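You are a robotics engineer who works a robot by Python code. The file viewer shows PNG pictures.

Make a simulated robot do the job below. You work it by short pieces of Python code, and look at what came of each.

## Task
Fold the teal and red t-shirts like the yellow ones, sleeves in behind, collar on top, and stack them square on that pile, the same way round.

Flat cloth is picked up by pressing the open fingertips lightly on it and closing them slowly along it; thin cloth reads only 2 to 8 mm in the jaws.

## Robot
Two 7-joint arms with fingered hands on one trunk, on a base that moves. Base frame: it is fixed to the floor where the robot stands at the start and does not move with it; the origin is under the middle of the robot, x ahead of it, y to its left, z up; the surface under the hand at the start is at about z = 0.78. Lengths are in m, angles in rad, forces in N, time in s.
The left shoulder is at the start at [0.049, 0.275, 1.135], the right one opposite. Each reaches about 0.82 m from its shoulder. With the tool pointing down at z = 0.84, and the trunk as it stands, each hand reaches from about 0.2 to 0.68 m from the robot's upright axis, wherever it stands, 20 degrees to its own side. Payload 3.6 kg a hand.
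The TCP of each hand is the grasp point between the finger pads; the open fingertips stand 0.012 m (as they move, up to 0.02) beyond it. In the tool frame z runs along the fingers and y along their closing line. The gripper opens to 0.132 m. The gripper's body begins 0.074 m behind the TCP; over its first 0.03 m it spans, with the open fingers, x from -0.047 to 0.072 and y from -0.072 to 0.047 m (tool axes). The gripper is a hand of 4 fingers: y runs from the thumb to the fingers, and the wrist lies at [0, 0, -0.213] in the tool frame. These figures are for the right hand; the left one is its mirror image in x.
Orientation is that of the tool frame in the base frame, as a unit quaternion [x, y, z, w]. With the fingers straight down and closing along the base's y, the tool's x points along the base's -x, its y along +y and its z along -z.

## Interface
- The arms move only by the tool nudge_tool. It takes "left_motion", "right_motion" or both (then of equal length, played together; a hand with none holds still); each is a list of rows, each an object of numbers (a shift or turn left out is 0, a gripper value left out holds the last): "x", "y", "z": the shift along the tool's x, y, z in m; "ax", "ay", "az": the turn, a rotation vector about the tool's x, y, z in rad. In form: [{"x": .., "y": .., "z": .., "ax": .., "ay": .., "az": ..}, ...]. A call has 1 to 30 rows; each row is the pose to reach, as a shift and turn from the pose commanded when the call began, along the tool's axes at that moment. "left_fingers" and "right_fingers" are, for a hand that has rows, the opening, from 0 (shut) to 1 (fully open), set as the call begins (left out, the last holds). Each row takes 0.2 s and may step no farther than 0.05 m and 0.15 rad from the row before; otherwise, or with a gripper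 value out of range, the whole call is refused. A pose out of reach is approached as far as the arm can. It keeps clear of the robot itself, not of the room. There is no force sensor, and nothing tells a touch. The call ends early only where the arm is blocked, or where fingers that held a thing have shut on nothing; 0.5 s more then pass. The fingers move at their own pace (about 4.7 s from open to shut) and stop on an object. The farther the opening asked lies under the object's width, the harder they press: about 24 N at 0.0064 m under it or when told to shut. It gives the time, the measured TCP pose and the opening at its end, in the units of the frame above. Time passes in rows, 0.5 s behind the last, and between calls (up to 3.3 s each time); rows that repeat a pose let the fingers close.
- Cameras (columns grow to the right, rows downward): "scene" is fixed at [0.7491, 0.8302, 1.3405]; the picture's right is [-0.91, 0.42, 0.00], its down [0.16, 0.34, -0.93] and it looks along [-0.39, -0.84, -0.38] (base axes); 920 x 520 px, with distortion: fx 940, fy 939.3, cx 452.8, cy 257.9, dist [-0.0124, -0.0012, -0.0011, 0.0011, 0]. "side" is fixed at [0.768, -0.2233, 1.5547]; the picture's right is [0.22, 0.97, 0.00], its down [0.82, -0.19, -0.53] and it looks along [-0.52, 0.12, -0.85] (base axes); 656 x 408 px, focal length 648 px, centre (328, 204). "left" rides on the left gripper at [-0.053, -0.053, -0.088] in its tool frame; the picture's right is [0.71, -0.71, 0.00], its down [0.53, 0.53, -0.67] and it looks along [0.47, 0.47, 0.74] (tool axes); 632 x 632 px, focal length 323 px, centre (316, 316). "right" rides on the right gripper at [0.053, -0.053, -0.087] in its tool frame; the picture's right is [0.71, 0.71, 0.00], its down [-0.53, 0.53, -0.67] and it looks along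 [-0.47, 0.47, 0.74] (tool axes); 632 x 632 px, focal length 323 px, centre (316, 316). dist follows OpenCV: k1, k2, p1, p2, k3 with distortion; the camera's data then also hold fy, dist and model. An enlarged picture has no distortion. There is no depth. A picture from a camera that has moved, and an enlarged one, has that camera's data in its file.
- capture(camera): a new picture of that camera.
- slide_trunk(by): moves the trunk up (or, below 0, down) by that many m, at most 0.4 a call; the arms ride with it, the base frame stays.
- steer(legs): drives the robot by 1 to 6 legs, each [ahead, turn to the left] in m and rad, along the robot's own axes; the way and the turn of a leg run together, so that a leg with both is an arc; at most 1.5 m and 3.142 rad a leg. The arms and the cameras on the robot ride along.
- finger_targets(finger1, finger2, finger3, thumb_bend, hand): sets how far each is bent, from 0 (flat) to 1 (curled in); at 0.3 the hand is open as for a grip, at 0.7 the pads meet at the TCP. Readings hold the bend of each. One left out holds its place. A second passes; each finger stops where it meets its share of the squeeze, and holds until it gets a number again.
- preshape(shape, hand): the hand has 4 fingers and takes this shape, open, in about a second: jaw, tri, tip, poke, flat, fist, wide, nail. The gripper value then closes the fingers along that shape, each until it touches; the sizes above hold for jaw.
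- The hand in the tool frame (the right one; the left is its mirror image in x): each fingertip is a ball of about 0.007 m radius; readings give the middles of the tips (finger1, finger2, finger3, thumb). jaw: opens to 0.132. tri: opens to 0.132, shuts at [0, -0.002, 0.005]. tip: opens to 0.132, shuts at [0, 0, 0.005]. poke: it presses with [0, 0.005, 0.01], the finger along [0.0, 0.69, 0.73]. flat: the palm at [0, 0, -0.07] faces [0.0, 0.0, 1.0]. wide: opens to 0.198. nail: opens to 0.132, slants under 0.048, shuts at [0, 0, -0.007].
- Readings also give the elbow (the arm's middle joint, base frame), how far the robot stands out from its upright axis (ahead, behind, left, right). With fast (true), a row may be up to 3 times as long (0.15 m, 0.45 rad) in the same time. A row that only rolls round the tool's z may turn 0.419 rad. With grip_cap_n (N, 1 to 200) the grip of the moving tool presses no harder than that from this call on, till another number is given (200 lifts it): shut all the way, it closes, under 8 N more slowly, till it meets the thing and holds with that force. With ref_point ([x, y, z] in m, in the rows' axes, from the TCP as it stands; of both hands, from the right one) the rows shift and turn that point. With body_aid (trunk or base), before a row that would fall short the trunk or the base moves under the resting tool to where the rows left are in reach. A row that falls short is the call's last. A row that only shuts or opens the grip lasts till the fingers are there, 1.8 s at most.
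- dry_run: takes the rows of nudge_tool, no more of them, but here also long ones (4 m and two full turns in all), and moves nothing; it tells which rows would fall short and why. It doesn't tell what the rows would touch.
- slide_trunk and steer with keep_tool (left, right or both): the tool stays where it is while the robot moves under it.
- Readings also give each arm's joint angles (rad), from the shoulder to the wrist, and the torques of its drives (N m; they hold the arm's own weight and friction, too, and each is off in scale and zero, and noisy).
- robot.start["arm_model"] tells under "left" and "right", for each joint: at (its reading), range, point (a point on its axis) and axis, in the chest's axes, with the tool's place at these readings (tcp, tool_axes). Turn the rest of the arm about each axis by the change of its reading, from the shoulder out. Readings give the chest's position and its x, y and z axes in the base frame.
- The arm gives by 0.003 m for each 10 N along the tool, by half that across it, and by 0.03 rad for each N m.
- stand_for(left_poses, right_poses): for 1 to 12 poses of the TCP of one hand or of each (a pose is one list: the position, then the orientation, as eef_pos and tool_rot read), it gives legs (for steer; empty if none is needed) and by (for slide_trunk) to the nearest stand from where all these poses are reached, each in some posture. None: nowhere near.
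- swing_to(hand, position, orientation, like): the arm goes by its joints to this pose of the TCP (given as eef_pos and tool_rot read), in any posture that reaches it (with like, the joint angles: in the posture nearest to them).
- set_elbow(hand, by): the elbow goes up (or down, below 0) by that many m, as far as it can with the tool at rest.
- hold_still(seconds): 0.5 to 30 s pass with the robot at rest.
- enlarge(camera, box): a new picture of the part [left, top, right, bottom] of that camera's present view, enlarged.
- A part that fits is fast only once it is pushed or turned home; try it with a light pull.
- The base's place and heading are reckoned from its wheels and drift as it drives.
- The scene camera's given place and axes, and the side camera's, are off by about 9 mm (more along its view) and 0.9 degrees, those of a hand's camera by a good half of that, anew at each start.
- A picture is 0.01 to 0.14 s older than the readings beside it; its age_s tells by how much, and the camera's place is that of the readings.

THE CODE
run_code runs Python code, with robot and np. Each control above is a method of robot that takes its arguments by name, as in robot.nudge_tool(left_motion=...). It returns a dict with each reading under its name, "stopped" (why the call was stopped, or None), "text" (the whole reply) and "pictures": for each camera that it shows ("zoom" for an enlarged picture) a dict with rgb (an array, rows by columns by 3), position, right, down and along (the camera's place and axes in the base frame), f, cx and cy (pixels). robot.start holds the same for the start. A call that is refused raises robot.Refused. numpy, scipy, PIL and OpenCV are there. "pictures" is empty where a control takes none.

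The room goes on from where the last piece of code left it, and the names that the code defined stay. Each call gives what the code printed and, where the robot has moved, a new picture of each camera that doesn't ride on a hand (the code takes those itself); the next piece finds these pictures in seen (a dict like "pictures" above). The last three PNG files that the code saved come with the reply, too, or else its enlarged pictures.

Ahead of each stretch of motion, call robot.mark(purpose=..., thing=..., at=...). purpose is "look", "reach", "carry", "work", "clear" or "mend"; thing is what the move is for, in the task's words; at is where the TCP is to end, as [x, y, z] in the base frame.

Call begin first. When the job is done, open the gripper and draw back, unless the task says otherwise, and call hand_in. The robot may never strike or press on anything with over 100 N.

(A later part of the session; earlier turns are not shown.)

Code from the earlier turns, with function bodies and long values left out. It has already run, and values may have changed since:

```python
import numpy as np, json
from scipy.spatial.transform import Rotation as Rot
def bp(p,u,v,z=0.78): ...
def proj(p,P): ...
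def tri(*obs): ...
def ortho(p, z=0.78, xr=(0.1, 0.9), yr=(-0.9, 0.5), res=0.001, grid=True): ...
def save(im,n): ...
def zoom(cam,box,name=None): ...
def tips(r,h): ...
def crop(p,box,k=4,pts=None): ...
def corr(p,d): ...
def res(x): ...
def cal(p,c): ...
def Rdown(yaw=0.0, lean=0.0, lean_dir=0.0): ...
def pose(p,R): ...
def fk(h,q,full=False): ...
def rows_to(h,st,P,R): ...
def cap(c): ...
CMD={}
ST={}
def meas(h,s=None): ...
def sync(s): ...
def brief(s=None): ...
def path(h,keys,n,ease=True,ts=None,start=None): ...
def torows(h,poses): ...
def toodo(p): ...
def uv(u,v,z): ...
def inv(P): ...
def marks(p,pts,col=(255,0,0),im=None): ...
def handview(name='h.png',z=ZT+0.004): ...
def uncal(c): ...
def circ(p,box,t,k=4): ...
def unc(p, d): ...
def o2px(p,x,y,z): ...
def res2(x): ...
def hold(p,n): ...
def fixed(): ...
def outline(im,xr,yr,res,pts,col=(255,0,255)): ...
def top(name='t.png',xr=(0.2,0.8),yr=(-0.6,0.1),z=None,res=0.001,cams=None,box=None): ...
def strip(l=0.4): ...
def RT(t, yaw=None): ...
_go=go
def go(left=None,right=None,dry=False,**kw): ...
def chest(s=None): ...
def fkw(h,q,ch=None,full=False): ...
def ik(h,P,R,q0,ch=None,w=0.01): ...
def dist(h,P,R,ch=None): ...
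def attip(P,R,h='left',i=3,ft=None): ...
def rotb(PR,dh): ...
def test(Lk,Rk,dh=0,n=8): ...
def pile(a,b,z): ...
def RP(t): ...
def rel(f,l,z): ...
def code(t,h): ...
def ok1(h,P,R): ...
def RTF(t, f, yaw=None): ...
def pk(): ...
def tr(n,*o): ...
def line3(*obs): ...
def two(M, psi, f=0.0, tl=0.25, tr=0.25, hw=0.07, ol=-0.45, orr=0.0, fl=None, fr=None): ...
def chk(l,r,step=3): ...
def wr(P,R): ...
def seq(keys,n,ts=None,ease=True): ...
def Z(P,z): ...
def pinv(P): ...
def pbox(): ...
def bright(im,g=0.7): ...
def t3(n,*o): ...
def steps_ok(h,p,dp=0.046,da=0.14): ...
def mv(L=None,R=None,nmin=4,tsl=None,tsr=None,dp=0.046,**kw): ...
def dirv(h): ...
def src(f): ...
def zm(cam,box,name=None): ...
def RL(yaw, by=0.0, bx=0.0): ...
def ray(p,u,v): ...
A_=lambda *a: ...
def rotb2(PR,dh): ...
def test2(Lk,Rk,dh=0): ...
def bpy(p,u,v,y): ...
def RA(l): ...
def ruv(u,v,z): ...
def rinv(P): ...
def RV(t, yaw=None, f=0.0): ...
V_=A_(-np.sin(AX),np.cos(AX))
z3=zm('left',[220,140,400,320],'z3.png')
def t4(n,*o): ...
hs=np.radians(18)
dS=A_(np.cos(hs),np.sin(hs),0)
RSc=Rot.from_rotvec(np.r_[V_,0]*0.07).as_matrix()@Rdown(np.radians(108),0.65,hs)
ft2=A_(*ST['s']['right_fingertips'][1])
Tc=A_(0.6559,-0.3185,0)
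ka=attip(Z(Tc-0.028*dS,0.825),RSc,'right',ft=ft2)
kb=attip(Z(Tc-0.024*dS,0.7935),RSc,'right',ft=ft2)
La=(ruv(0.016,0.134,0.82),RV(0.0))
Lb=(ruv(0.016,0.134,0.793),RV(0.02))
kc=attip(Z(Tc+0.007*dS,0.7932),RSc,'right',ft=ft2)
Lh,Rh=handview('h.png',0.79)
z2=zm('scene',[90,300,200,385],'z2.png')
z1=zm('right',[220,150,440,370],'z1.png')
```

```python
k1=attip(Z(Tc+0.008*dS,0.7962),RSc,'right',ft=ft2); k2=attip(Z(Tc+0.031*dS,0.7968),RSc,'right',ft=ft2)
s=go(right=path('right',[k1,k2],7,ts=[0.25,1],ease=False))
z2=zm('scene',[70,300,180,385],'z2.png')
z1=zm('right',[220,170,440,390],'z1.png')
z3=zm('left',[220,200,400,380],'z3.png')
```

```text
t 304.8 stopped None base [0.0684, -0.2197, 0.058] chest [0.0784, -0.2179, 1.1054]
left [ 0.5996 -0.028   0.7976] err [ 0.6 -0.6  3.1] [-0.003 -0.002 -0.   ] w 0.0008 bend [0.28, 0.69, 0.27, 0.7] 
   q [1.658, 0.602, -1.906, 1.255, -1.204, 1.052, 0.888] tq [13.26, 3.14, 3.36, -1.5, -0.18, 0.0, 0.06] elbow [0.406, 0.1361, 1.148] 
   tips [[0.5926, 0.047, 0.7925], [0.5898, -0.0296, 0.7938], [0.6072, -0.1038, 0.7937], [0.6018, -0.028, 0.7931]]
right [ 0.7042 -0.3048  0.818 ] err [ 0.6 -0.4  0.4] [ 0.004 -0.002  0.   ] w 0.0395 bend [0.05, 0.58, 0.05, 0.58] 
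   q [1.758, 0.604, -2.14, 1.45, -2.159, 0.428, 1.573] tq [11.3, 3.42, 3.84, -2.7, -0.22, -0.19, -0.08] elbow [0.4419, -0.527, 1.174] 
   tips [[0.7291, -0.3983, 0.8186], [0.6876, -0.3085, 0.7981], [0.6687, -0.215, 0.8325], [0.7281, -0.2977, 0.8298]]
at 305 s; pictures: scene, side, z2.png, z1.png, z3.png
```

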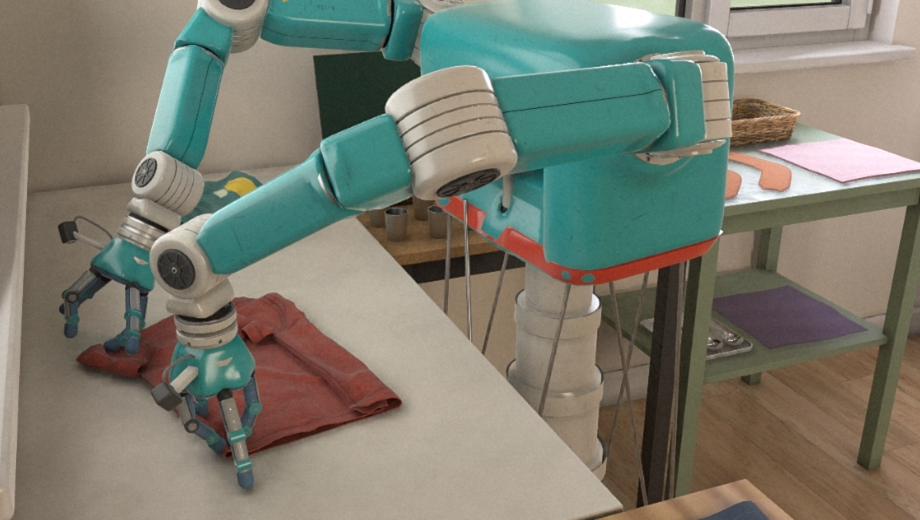

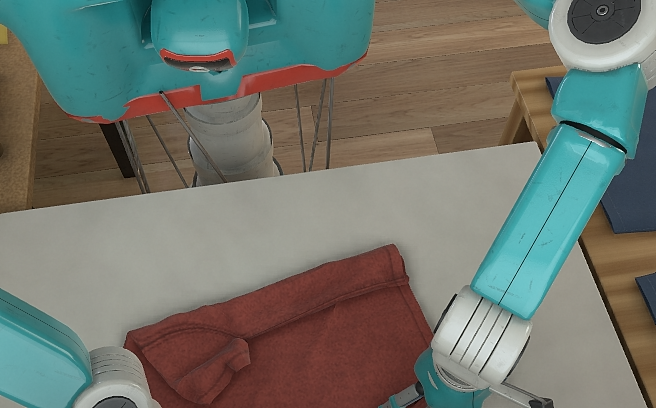

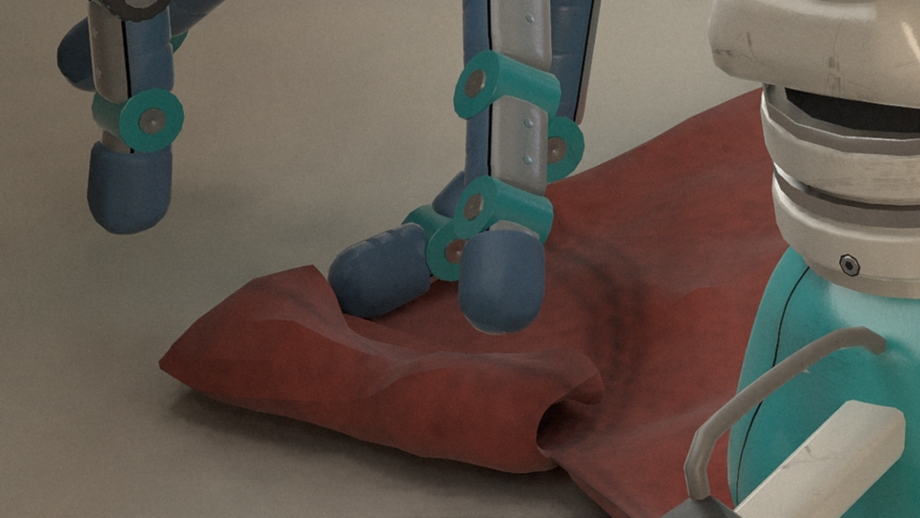

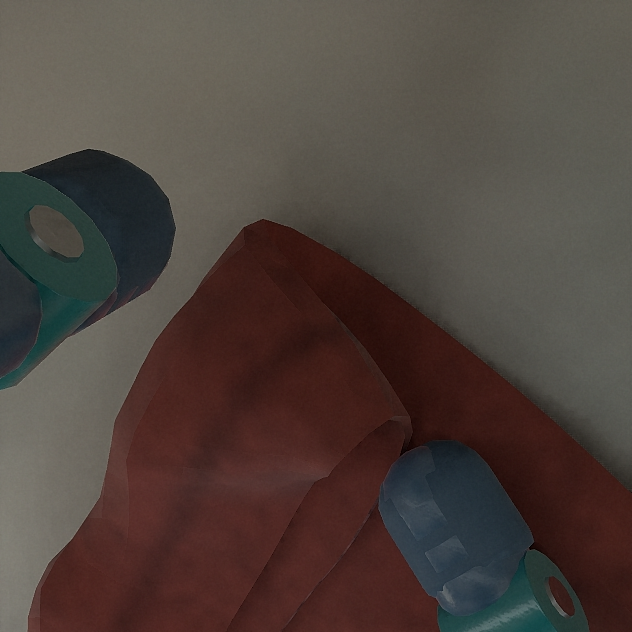

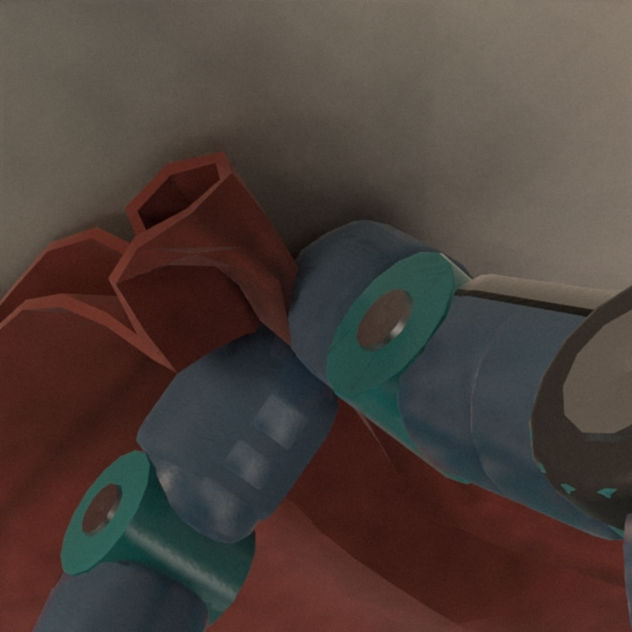

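```python
robot.mark(purpose='mend',thing='far cuff of the red t-shirt (pinch its raised corner from above)',at=[0.684,-0.305,0.80])
hs2=np.radians(52); dS2=A_(np.cos(hs2),np.sin(hs2),0)
RS2=Rdown(np.radians(142),0.13,hs2)
k1=attip(Z(Tc+0.02*dS,0.806),RSc,'right',ft=ft2)
k2=(A_(0.684,-0.308,0.842),RS2)
print(dist('right',*k2),dist('right',Z(k2[0],0.80),RS2))
s=mv(R=[k1,(A_(0.686,-0.31,0.84),Rdown(np.radians(120),0.45,np.radians(30))),k2],nmin=10,tsr=[0.2,0.55,1],rf=0.24)
z2=zm('scene',[70,300,180,385],'z2.png')
Rh=cap('right'); t=tips(ST['s'],'right')[[1,3]]; g=t.copy(); g[:,2]=0.795
save(marks(Rh,g,(255,255,0),marks(Rh,t)),'r0.png')
z1=zm('right',[200,130,440,370],'z1.png')
```

```text
0.561 0.568
t 307.8 stopped stopped in row 10 (right hand): the arm was blocked; the commanded pose is now the measured one base [0.0686, -0.2196, 0.058] chest [0.0778, -0.2173, 1.1051]
left [ 0.5994 -0.0274  0.7976] err [0.4 0.  3.1] [-0.003 -0.002 -0.   ] w 0.0008 bend [0.28, 0.69, 0.27, 0.7] 
   q [1.66, 0.602, -1.906, 1.257, -1.204, 1.052, 0.888] tq [14.03, 2.75, 3.47, -1.59, -0.1, 0.2, 0.01] elbow [0.406, 0.1361, 1.148] 
   tips [[0.5924, 0.0476, 0.7925], [0.5896, -0.029, 0.7938], [0.607, -0.1032, 0.7937], [0.6016, -0.0274, 0.7931]]
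right [ 0.684  -0.3147  0.8399] err [ 0.  -6.7 -2.1] [ 0.013 -0.135 -0.036] w 0.0323 bend [0.07, 0.61, 0.08, 0.6] 
   q [1.735, 0.572, -1.934, 1.176, -1.23, 0.867, 0.031] tq [11.69, 4.15, 3.79, -1.81, -0.15, -0.45, 0.06] elbow [0.4442, -0.5161, 1.1691] 
   tips [[0.7536, -0.3758, 0.8566], [0.6717, -0.3308, 0.8294], [0.612, -0.2564, 0.8379], [0.6985, -0.2966, 0.8397]]
time: 307.8
left_eef_pos: [0.5994, -0.0274, 0.7976]
left_tool_rot: [0.741, -0.671, -0.005, 0.008]
left_gripper_width: 0.0008
left_shape: tip
left_bend: [0.28, 0.69, 0.27, 0.7]
left_fingertips: [[-0.0753, -0.0005, 0.0048], [0.0006, 0.0098, 0.004], [0.0762, -0.0001, 0.0042], [0.0002, -0.0023, 0.0045]]
left_joint angles: [1.66, 0.602, -1.906, 1.257, -1.204, 1.052, 0.888]
left_joint torques: [14.03, 2.75, 3.47, -1.59, -0.1, 0.2, 0.01]
left_elbow: [0.406, 0.1361, 1.148]
right_eef_pos: [0.684, -0.3147, 0.8399]
right_tool_rot: [0.934, -0.337, 0.084, -0.089]
right_gripper_width: 0.0323
right_shape: ti
at 308 s; pictures: scene, side, z2.png, r0.png, z1.png
```

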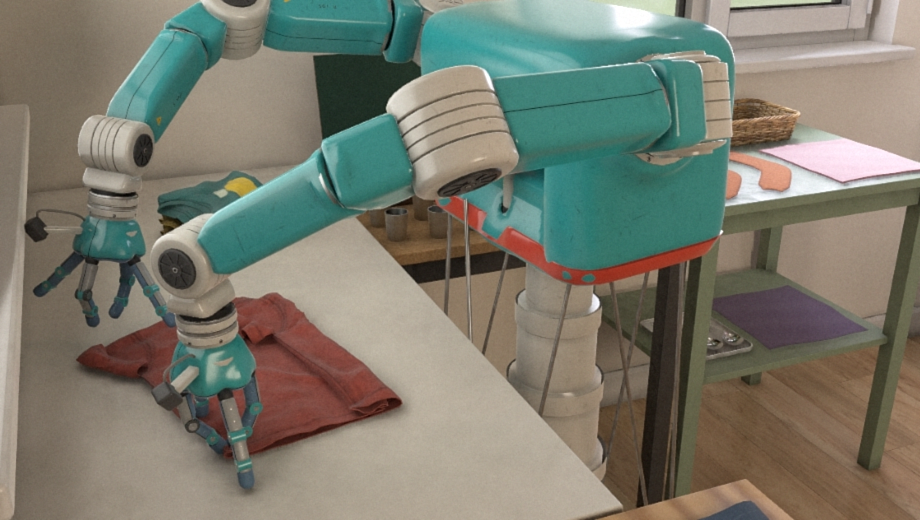

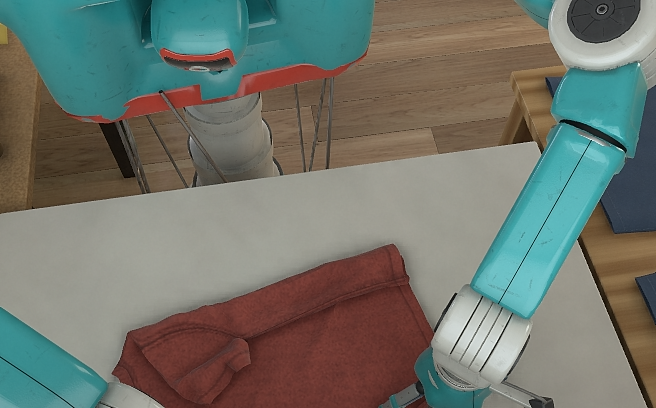

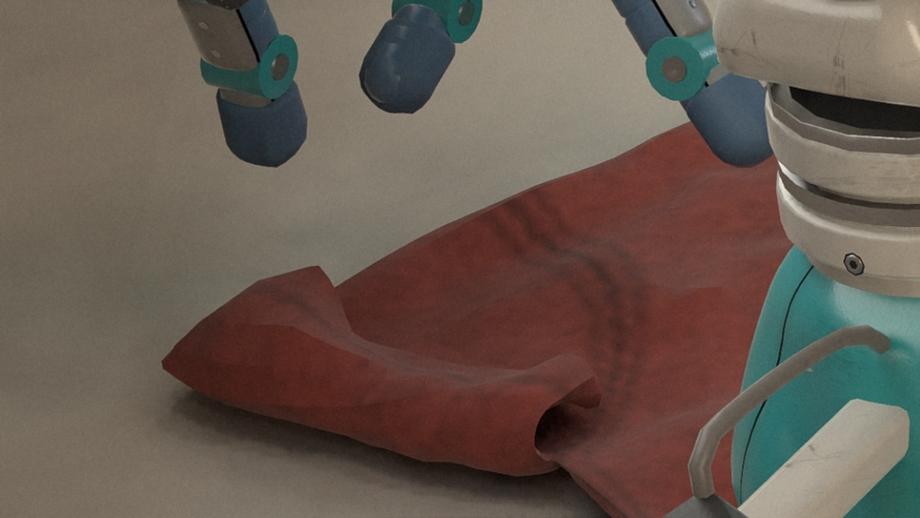

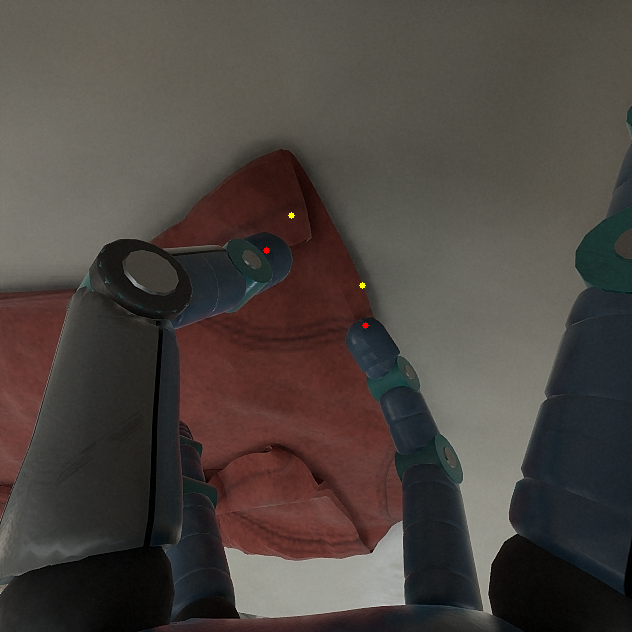

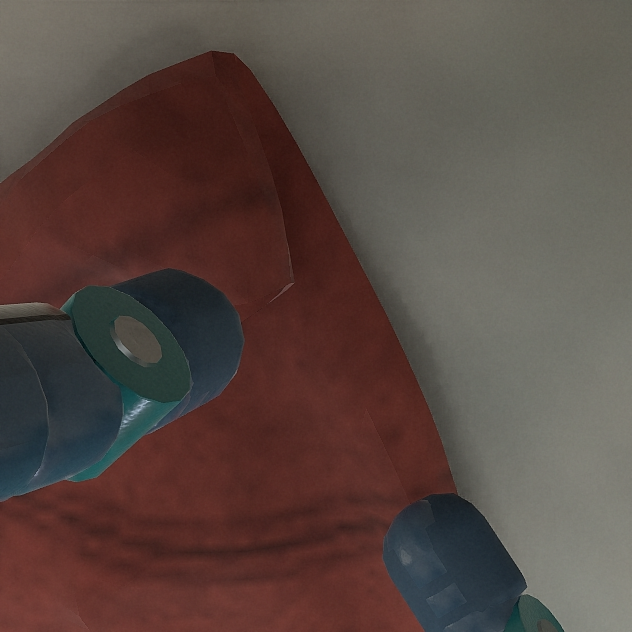

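```python
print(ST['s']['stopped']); 
Lkeep=CMD['left']; CMD['right']=meas('right')
P,R=CMD['right']; cam=P+R@A_(0.053,-0.053,-0.087); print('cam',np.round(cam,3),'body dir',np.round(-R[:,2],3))
print('cam at goal',np.round(k2[0]+RS2@A_(0.053,-0.053,-0.087),3))
z3=zm('scene',[0,180,160,330],'z3.png')
S=toodo(cap('scene'))
for uv_ in[(35,228),(27,222),(45,236),(36,216),(38,243)]: print(uv_,np.round(bpy(S,*uv_,cam[1]),3))
T1=t4('cufftop',(z1,292,283),(z2,319,267)); T2=t4('foldtop',(z1,215,52),(z2,163,364))
print(src(_go))
```

```text
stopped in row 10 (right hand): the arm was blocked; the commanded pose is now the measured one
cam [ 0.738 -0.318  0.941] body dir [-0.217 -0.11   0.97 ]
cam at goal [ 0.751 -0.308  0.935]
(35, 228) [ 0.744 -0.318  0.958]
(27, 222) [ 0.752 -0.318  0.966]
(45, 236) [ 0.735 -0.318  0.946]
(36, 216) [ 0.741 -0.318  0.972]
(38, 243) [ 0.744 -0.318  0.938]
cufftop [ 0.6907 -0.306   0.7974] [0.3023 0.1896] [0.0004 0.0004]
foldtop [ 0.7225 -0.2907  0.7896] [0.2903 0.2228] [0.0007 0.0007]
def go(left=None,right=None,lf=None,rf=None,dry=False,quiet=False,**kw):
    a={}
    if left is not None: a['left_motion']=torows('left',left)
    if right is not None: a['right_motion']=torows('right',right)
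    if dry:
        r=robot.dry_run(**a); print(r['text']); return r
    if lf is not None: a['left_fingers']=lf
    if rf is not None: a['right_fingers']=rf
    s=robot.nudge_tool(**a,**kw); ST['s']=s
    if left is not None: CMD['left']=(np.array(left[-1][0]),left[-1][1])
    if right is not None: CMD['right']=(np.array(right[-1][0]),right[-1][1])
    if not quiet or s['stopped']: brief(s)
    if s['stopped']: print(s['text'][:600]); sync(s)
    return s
at 308 s; pictures: z3.png
```

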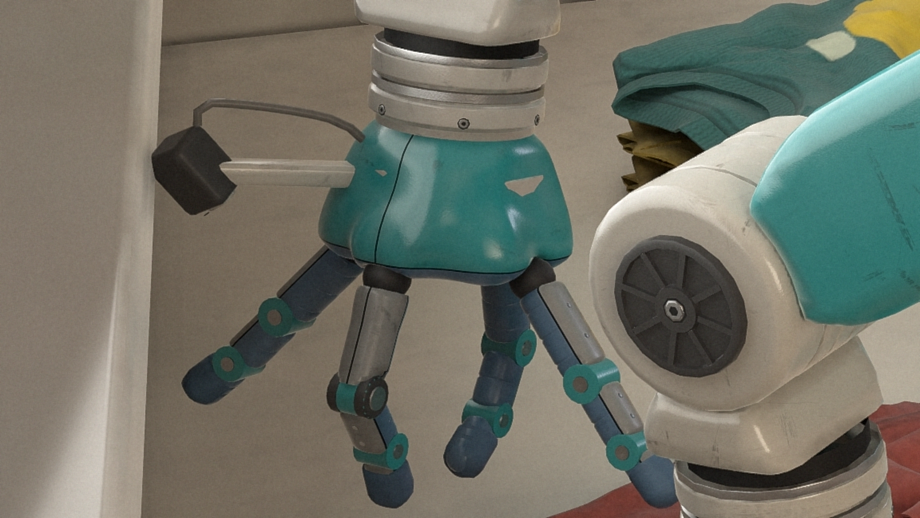

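```python
def camat(p,PR0,PR1):
    M=PR1[1]@PR0[1].T; q=dict(p); q['position']=M@(np.array(p['position'])-PR0[0])+PR1[0]
    for k in('right','down','along'): q[k]=M@np.array(p[k])
    return q
q=camat(Rh,meas('right'),(A_(0.6815,-0.3123,0.8138),RSc))
for u,v in[(0,230),(120,115),(242,0)]: print(np.round(bp(q,u,v,0.7805),3))
q=camat(Rh,meas('right'),(A_(0.6583,-0.2713,0.8841),RV(-0.3)))
for u,v in[(0,232),(90,112),(172,0)]: print(np.round(bp(q,u,v,0.7805),3))
z3=zm('scene',[0,80,200,260],'z3.png')
Lh=cap('left'); save(Lh['rgb'],'l0.png')
```

```text
[ 0.819 -0.005  0.78 ]
[ 0.806 -0.21   0.78 ]
[ 0.799 -0.301  0.78 ]
[ 0.81  -0.039  0.78 ]
[ 0.8   -0.178  0.78 ]
[ 0.795 -0.258  0.78 ]
at 308 s; pictures: z3.png, l0.png
```

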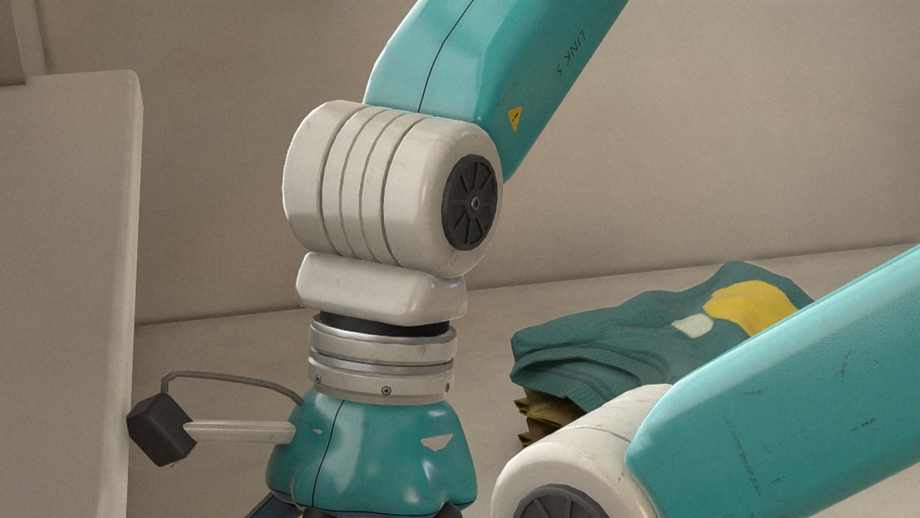

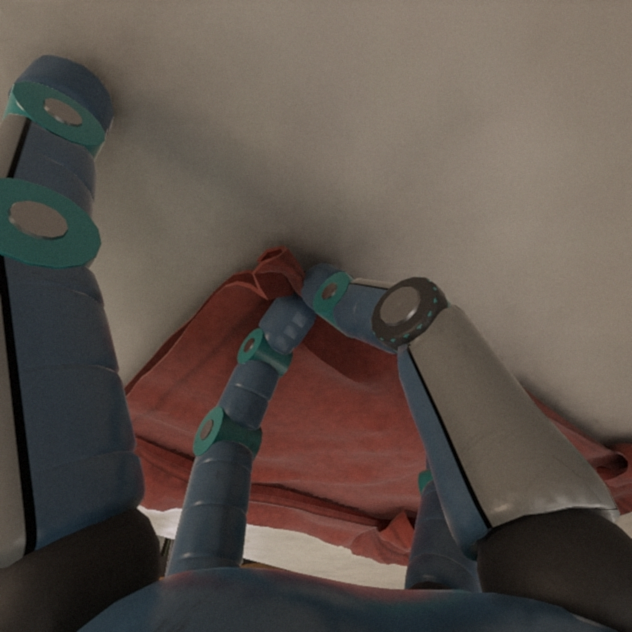

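```python
h3=np.radians(60); d3=A_(np.cos(h3),np.sin(h3),0); RS3=Rdown(np.radians(150),0.09,h3)
C=A_(0.6907,-0.306,0); cc=C-0.0035*d3+A_(0.001,0,0)
def camtop(P,R): c=P+R@A_(0.053,-0.053,-0.087); return round(c[0]+0.015,3),round(c[2]+0.031,3)
Rm=Rdown(np.radians(144),0.2,np.radians(35))
keys=[(A_(0.668,-0.318,0.835),CMD['right'][1]),(A_(0.664,-0.318,0.821),Rm),(A_(0.672,-0.315,0.8185),Rdown(np.radians(148),0.12,np.radians(55))),(Z(cc,0.818),RS3),(Z(cc,0.8033),RS3)]
p=path('right',keys,13,ts=[0.2,0.4,0.58,0.78,1])
print([camtop(*a) for a in p],dist('right',*p[-1]))
s=go(right=p)
z2=zm('scene',[70,300,180,385],'z2.png')
z1=zm('right',[200,170,440,410],'z1.png')
z3=zm('scene',[0,200,160,380],'z3.png')
```

```text
[(np.float64(0.748), np.float64(0.972)), (np.float64(0.743), np.float64(0.971)), (np.float64(0.738), np.float64(0.968)), (np.float64(0.737), np.float64(0.963)), (np.float64(0.737), np.float64(0.954)), (np.float64(0.741), np.float64(0.948)), (np.float64(0.751), np.float64(0.944)), (np.float64(0.761), np.float64(0.942)), (np.float64(0.772), np.float64(0.941)), (np.float64(0.773), np.float64(0.939)), (np.float64(0.773), np.float64(0.935)), (np.float64(0.773), np.float64(0.93)), (np.float64(0.773), np.float64(0.926))] 0.582
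t 311.2 stopped None base [0.0684, -0.2197, 0.058] chest [0.0785, -0.218, 1.1052]
left [ 0.5994 -0.0276  0.7975] err [ 0.  -0.2 -0.1] [-0.    -0.    -0.001] w 0.0008 bend [0.28, 0.69, 0.27, 0.7] 
   q [1.66, 0.604, -1.906, 1.257, -1.204, 1.052, 0.888] tq [13.89, 2.83, 3.86, -1.35, -0.13, -0.17, 0.07] elbow [0.406, 0.1361, 1.148] 
   tips [[0.5925, 0.0474, 0.7924], [0.5896, -0.0292, 0.7937], [0.6068, -0.1034, 0.7936], [0.6016, -0.0276, 0.793]]
right [ 0.689  -0.3124  0.8027] err [-1.  -3.4 -0.6] [-0.006  0.043 -0.006] w 0.0323 bend [0.07, 0.61, 0.08, 0.6] 
   q [1.581, 0.346, -1.819, 0.654, -1.072, 1.187, -0.461] tq [12.58, 3.8, 2.92, -2.94, 0.14, 0.01, -0.13] elbow [0.446, -0.461, 1.102] 
   tips [[0.77, -0.3602, 0.8073], [0.6778, -0.331, 0.7956], [0.609, -0.2667, 0.8131], [0.6998, -0.2922, 0.7989]]
at 311 s; pictures: scene, side, z2.png, z1.png, z3.png
```

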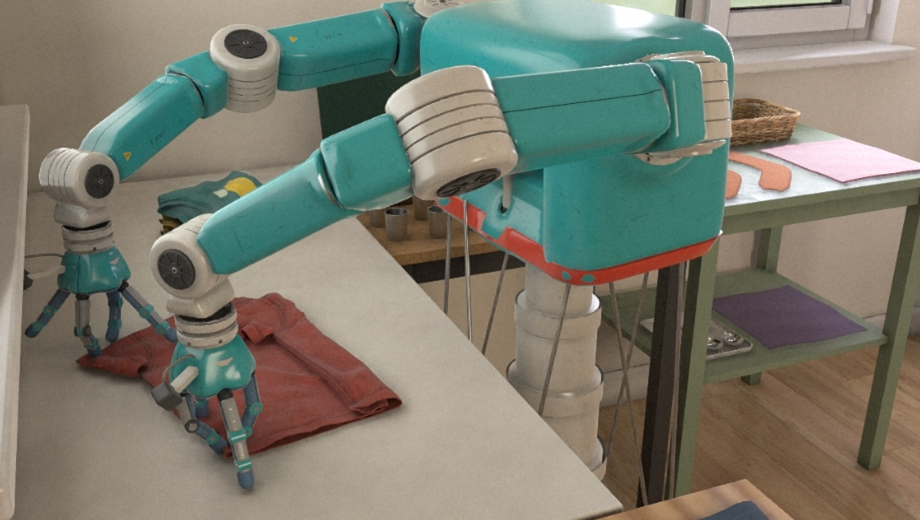

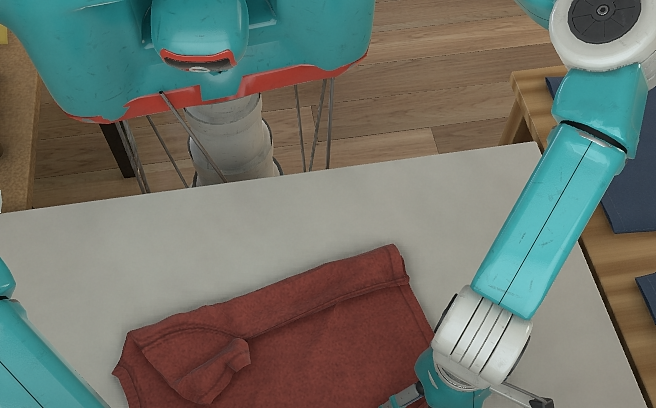

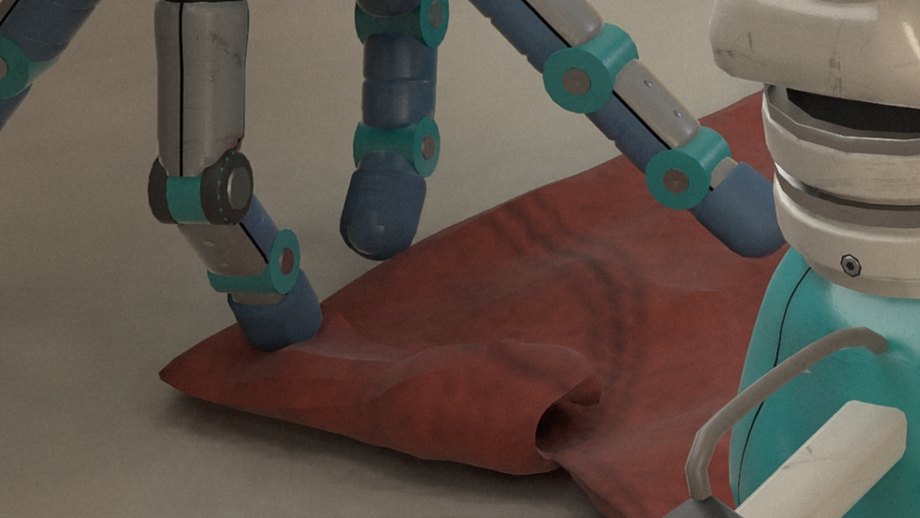

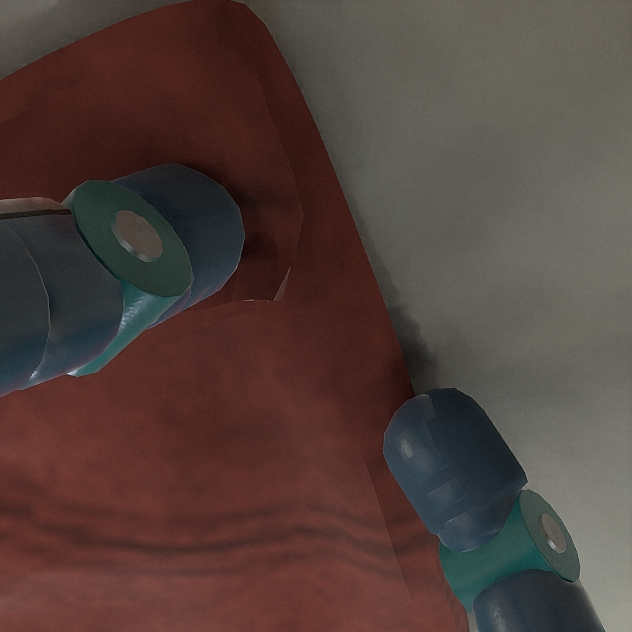

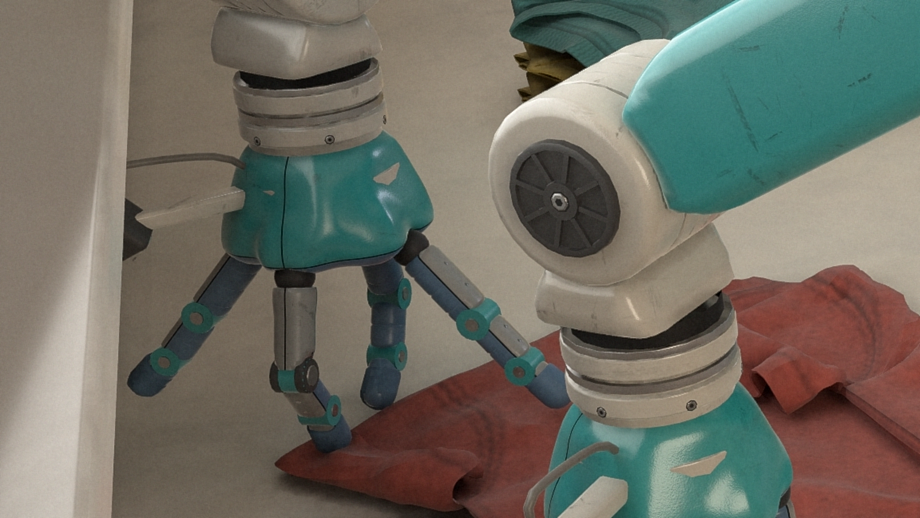

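```python
CMD['right']=meas('right')
P,R=CMD['right']
s=go(right=hold((P+A_(0,0,0.0003),R),8) if False else [(P+A_(0,0,0.0003),R)]*8,rf=0.0)
z2=zm('scene',[70,300,180,385],'z2.png')
z1=zm('right',[200,170,440,410],'z1.png')
```

```text
t 314.5 stopped None base [0.0684, -0.2197, 0.058] chest [0.0785, -0.218, 1.1052]
left [ 0.5994 -0.0276  0.7975] err [ 0.  -0.2 -0.1] [-0.    -0.    -0.001] w 0.0008 bend [0.28, 0.69, 0.27, 0.7] 
   q [1.66, 0.604, -1.906, 1.257, -1.204, 1.052, 0.888] tq [14.01, 2.83, 3.81, -1.58, -0.12, -0.11, 0.09] elbow [0.406, 0.1361, 1.148] 
   tips [[0.5925, 0.0474, 0.7924], [0.5896, -0.0292, 0.7937], [0.6068, -0.1034, 0.7936], [0.6016, -0.0276, 0.793]]
right [ 0.6889 -0.3123  0.8027] err [-0.1  0.1 -0.3] [0. 0. 0.] w 0.0 bend [0.2, 0.67, 0.23, 0.7] 
   q [1.581, 0.346, -1.817, 0.654, -1.072, 1.187, -0.461] tq [12.89, 4.14, 3.04, -2.53, 0.03, -0.09, -0.06] elbow [0.446, -0.462, 1.102] 
   tips [[0.7583, -0.3531, 0.7983], [0.6859, -0.3178, 0.7934], [0.6208, -0.272, 0.8026], [0.6871, -0.3139, 0.7987]]
at 314 s; pictures: scene, side, z2.png, z1.png
```

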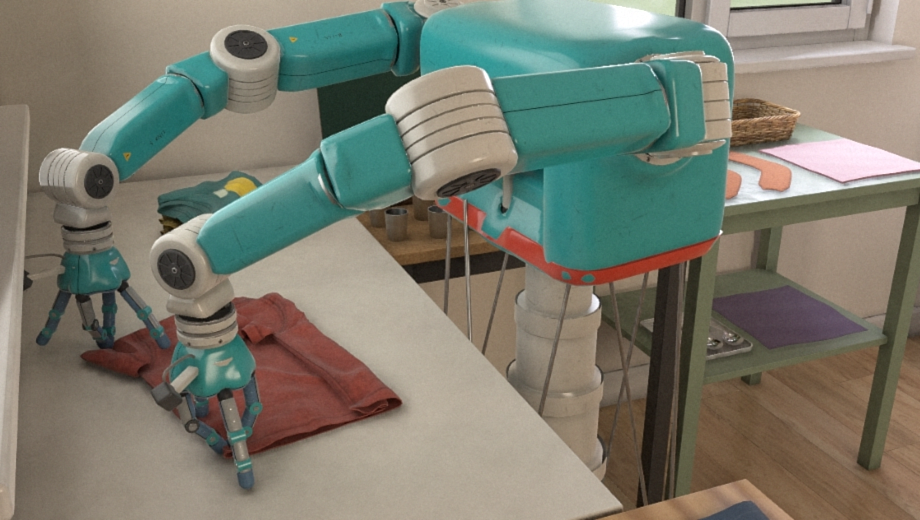

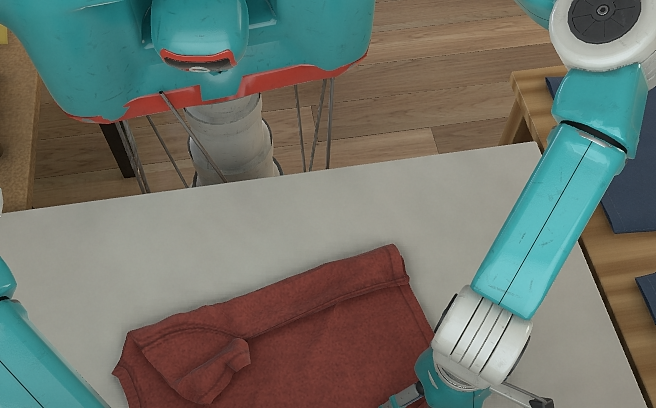

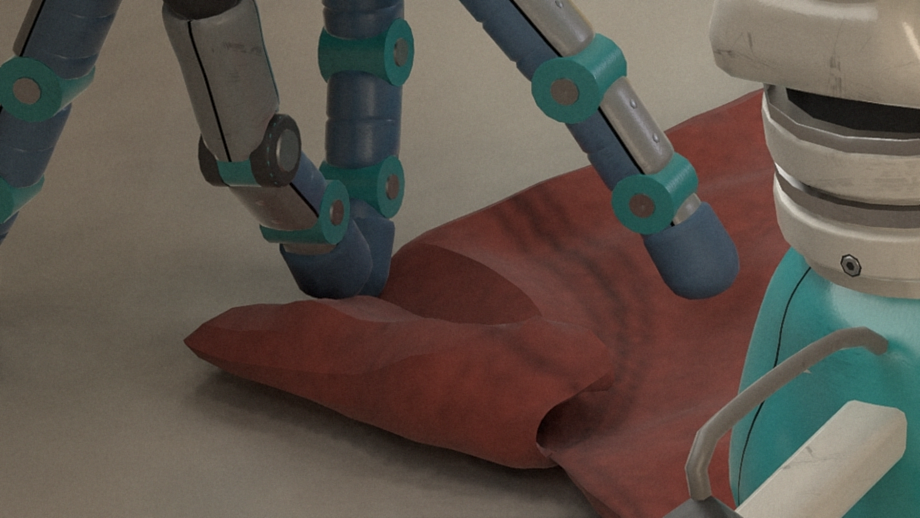

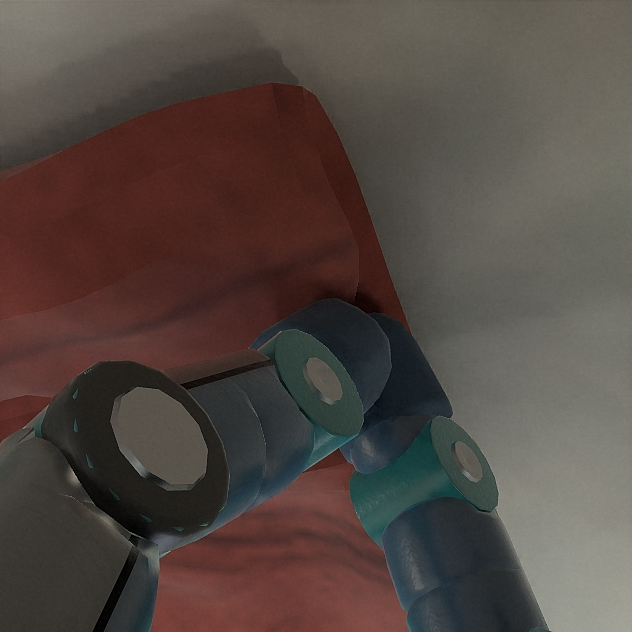

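```python
P,R=CMD['right']
keys=[(P+A_(-0.006,0,0.012),R),(P+A_(-0.022,-0.001,0.019),Rdown(np.radians(146),0.14,np.radians(40))),(P+A_(-0.036,-0.002,0.032),Rdown(np.radians(140),0.22,np.radians(30)))]
p=path('right',keys,7,ts=[0.3,0.65,1])
print([camtop(*a) for a in p])
robot.mark(purpose='work',thing='red t-shirt (fold the far side and sleeve in)',at=[float(v) for v in keys[-1][0]])
s=go(right=p)
z2=zm('scene',[70,290,200,385],'z2.png')
z1=zm('right',[150,100,470,420],'z1.png')
```

```text
[(np.float64(0.775), np.float64(0.927)), (np.float64(0.772), np.float64(0.932)), (np.float64(0.764), np.float64(0.939)), (np.float64(0.75), np.float64(0.946)), (np.float64(0.739), np.float64(0.953)), (np.float64(0.73), np.float64(0.961)), (np.float64(0.725), np.float64(0.966))]
t 316.4 stopped None base [0.0684, -0.2197, 0.058] chest [0.0784, -0.218, 1.1052]
left [ 0.5994 -0.0276  0.7975] err [ 0.  -0.2 -0.1] [-0.    -0.    -0.001] w 0.0008 bend [0.28, 0.69, 0.27, 0.7] 
   q [1.66, 0.604, -1.906, 1.257, -1.204, 1.054, 0.888] tq [14.28, 3.48, 3.76, -1.19, -0.1, -0.16, 0.07] elbow [0.406, 0.1361, 1.148] 
   tips [[0.5925, 0.0474, 0.7924], [0.5896, -0.0292, 0.7937], [0.6068, -0.1034, 0.7936], [0.6016, -0.0276, 0.793]]
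right [ 0.6523 -0.3145  0.8347] err [-0.7 -0.1 -0.3] [0.004 0.006 0.007] w 0.0 bend [0.15, 0.69, 0.15, 0.7] 
   q [1.756, 0.621, -1.948, 1.326, -1.267, 0.846, 0.129] tq [11.79, 3.5, 4.7, -3.05, 0.01, -0.16, -0.06] elbow [0.441, -0.5291, 1.1789] 
   tips [[0.7187, -0.3705, 0.8447], [0.65, -0.3178, 0.8261], [0.5846, -0.2587, 0.8321], [0.6554, -0.3109, 0.8304]]
at 316 s; pictures: scene, side, z2.png, z1.png
```

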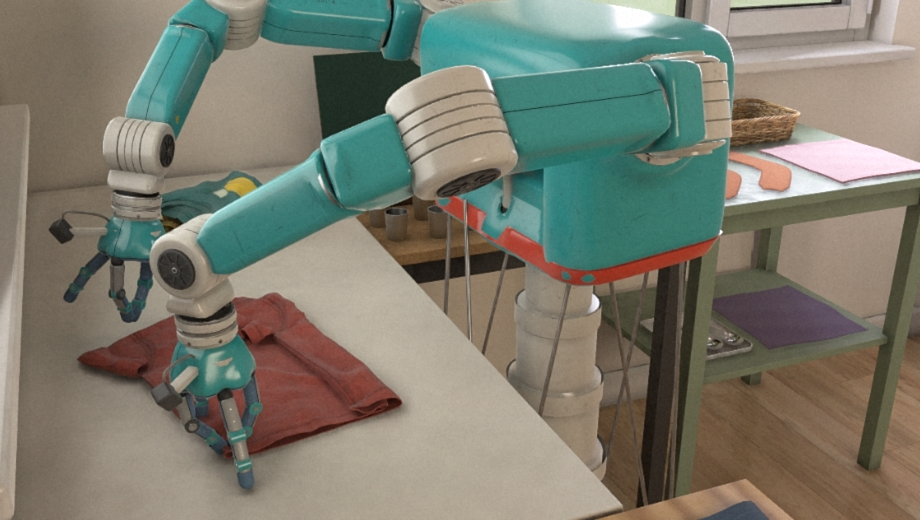

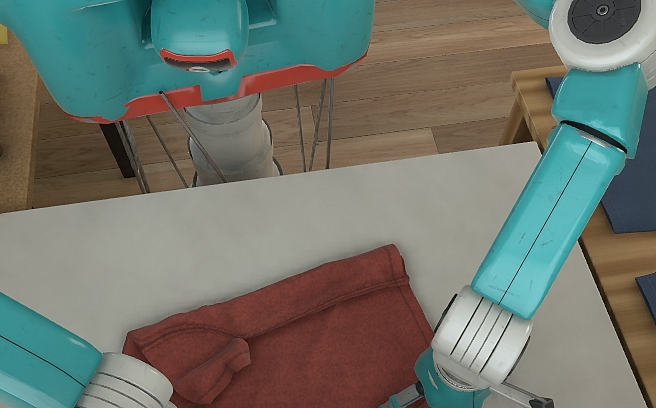

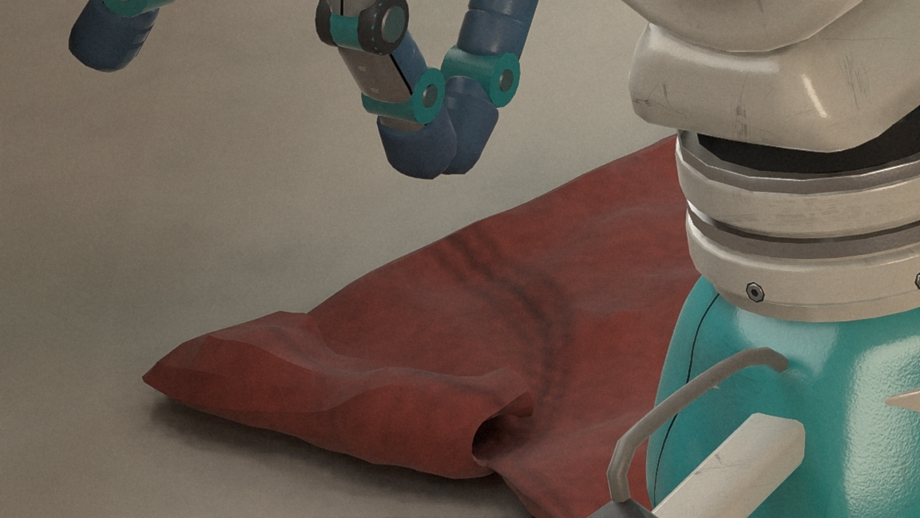

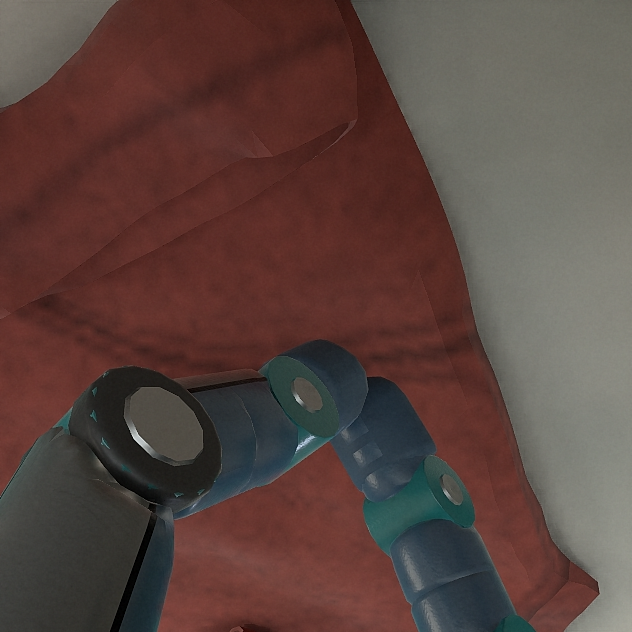

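```python
Rh=cap('right'); save(bright(Rh['rgb']),'r0.png')
z1=zm('right',[30,30,400,400],'z1.png'); save(bright(z1['rgb']),'z1.png')
S,D=fixed()
top('t.png',(0.3,0.8),(-0.5,0.05),z=0.795,cams=(S,Rh))
```

```text
at 316 s; pictures: r0.png, z1.png, t.png
```

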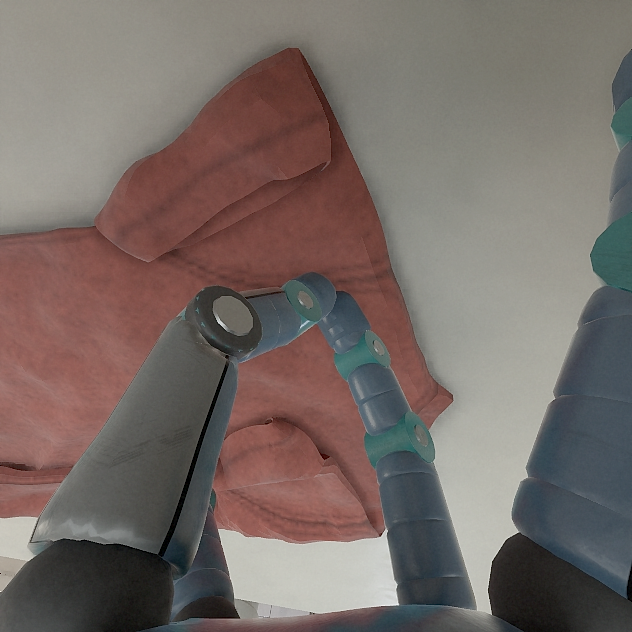

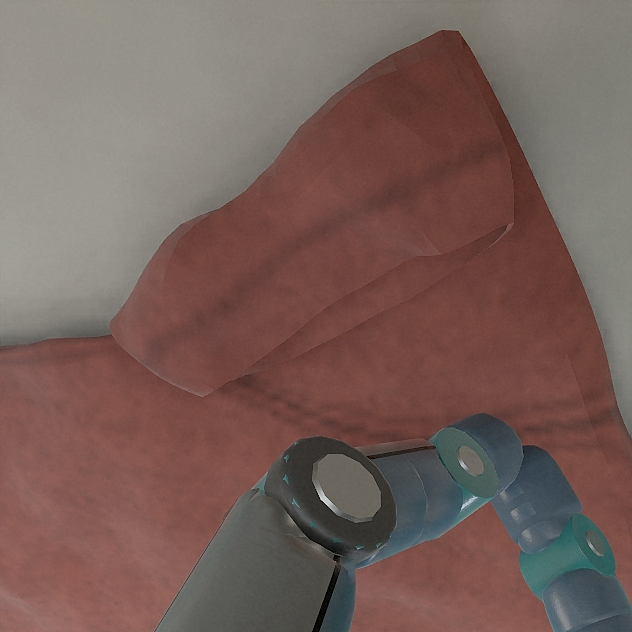

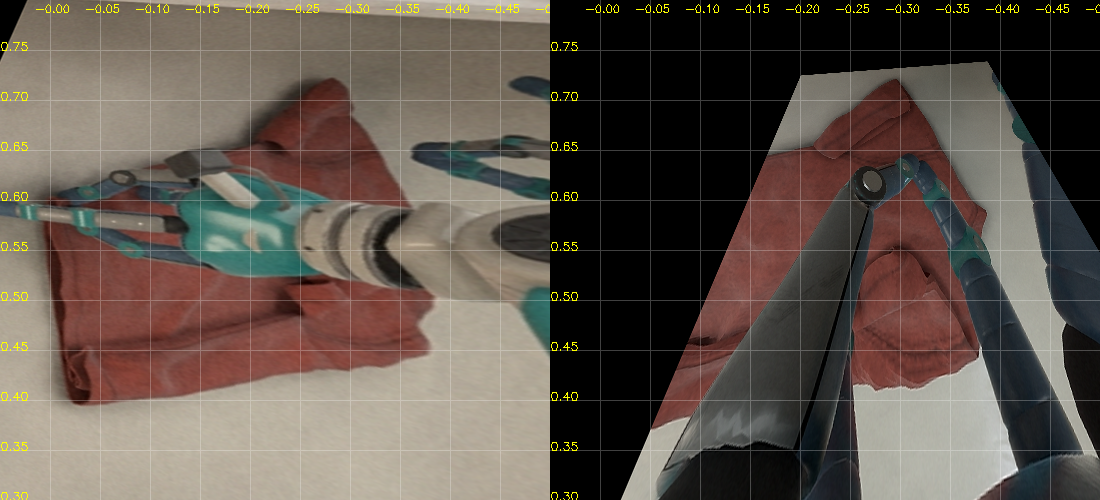

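```python
robot.mark(purpose='mend',thing='far cuff of the red t-shirt (grip it with both fingertips on the cloth)',at=[0.680,-0.268,0.799])
s=robot.steer(legs=[[0.02,0.0]],keep_tool='both'); sync(s); brief()
RF=Rdown(np.radians(213),0.04,np.radians(33)); cf=A_(0.680,-0.268,0)
keys=[(A_(0.645,-0.30,0.84),Rdown(np.radians(170),0.18,np.radians(30))),(A_(0.662,-0.28,0.836),Rdown(np.radians(200),0.09,np.radians(33))),(Z(cf,0.825),RF)]
p=path('right',keys,12,ts=[0.4,0.75,1])
print([tuple(map(float,camtop(*a))) for a in p],dist('right',*p[-1]),dist('right',Z(cf,0.799),RF))
go(right=p,dry=True)
```

```text
t 317.6 stopped None base [0.0874, -0.2168, 0.056] chest [0.0988, -0.2168, 1.1051]
left [ 0.5995 -0.0278  0.7974] err [0. 0. 0.] [0. 0. 0.] w 0.0008 bend [0.28, 0.69, 0.27, 0.7] 
   q [1.681, 0.641, -1.925, 1.375, -1.236, 1.018, 0.967] tq [14.16, 3.35, 3.71, -0.99, -0.03, -0.05, 0.08] elbow [0.422, 0.147, 1.1579] 
   tips [[0.5926, 0.0472, 0.7924], [0.5897, -0.0294, 0.7936], [0.607, -0.1036, 0.7934], [0.6017, -0.0278, 0.7929]]
right [ 0.6531 -0.3146  0.8346] err [0. 0. 0.] [0. 0. 0.] w 0.0 bend [0.16, 0.7, 0.16, 0.72] 
   q [1.785, 0.653, -1.974, 1.436, -1.309, 0.815, 0.215] tq [11.36, 3.56, 4.41, -2.69, 0.04, -0.15, -0.13] elbow [0.4578, -0.5349, 1.189] 
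   tips [[0.719, -0.3702, 0.8427], [0.6506, -0.3187, 0.828], [0.5871, -0.2593, 0.8311], [0.6559, -0.3111, 0.8315]]
[(0.723, 0.966), (0.72, 0.968), (0.716, 0.969), (0.712, 0.97), (0.707, 0.97), (0.704, 0.968), (0.704, 0.965), (0.703, 0.961), (0.703, 0.957), (0.705, 0.953), (0.706, 0.948), (0.708, 0.945)] 0.569 0.573
DRY: every row is in reach
right fingertips at the last pose, as now bent (base frame): [[0.753, -0.22, 0.831], [0.684, -0.273, 0.82], [0.608, -0.315, 0.824], [0.678, -0.264, 0.822]]
at 318 s; pictures: scene, side
```

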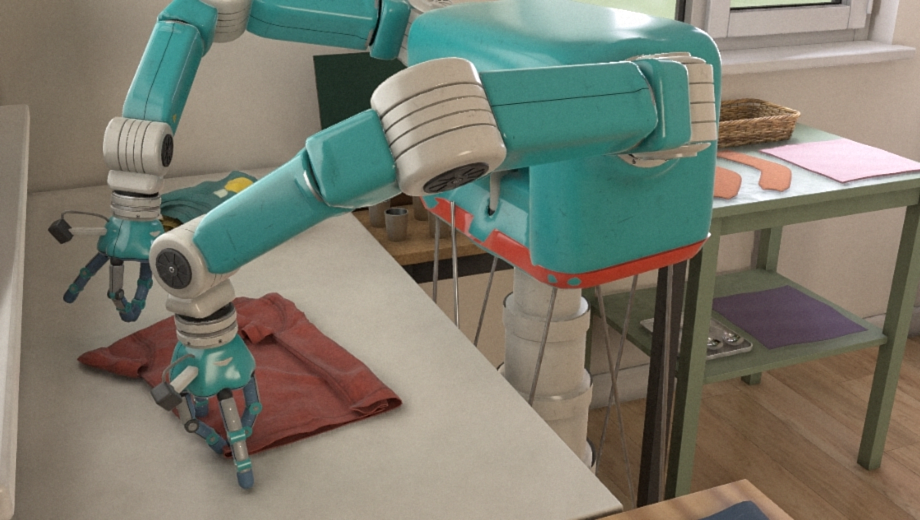

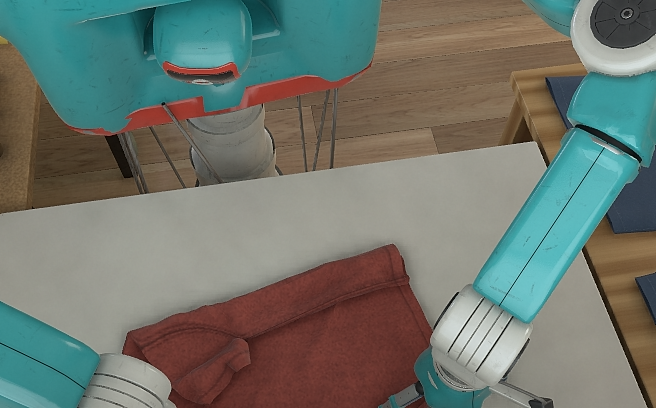

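```python
p2=p+path('right',[(Z(cf,0.7985),RF)],4,start=p[-1])
s=go(right=p2,rf=0.3)
z2=zm('scene',[70,290,200,385],'z2.png')
z1=zm('right',[170,150,470,450],'z1.png'); save(bright(z1['rgb']),'z1.png')
```

```text
Traceback (most recent call last):
  File "code142", line 2, in <module>
    s=go(right=p2,rf=0.3)
  File "code28", line 13, in go
    s=_go(left,right,**kw)
  File "code13", line 42, in go
    s=robot.nudge_tool(**a,**kw); ST['s']=s
Refused: row 6 steps farther than a row can; nothing moved
at 318 s; pictures: scene, side
```

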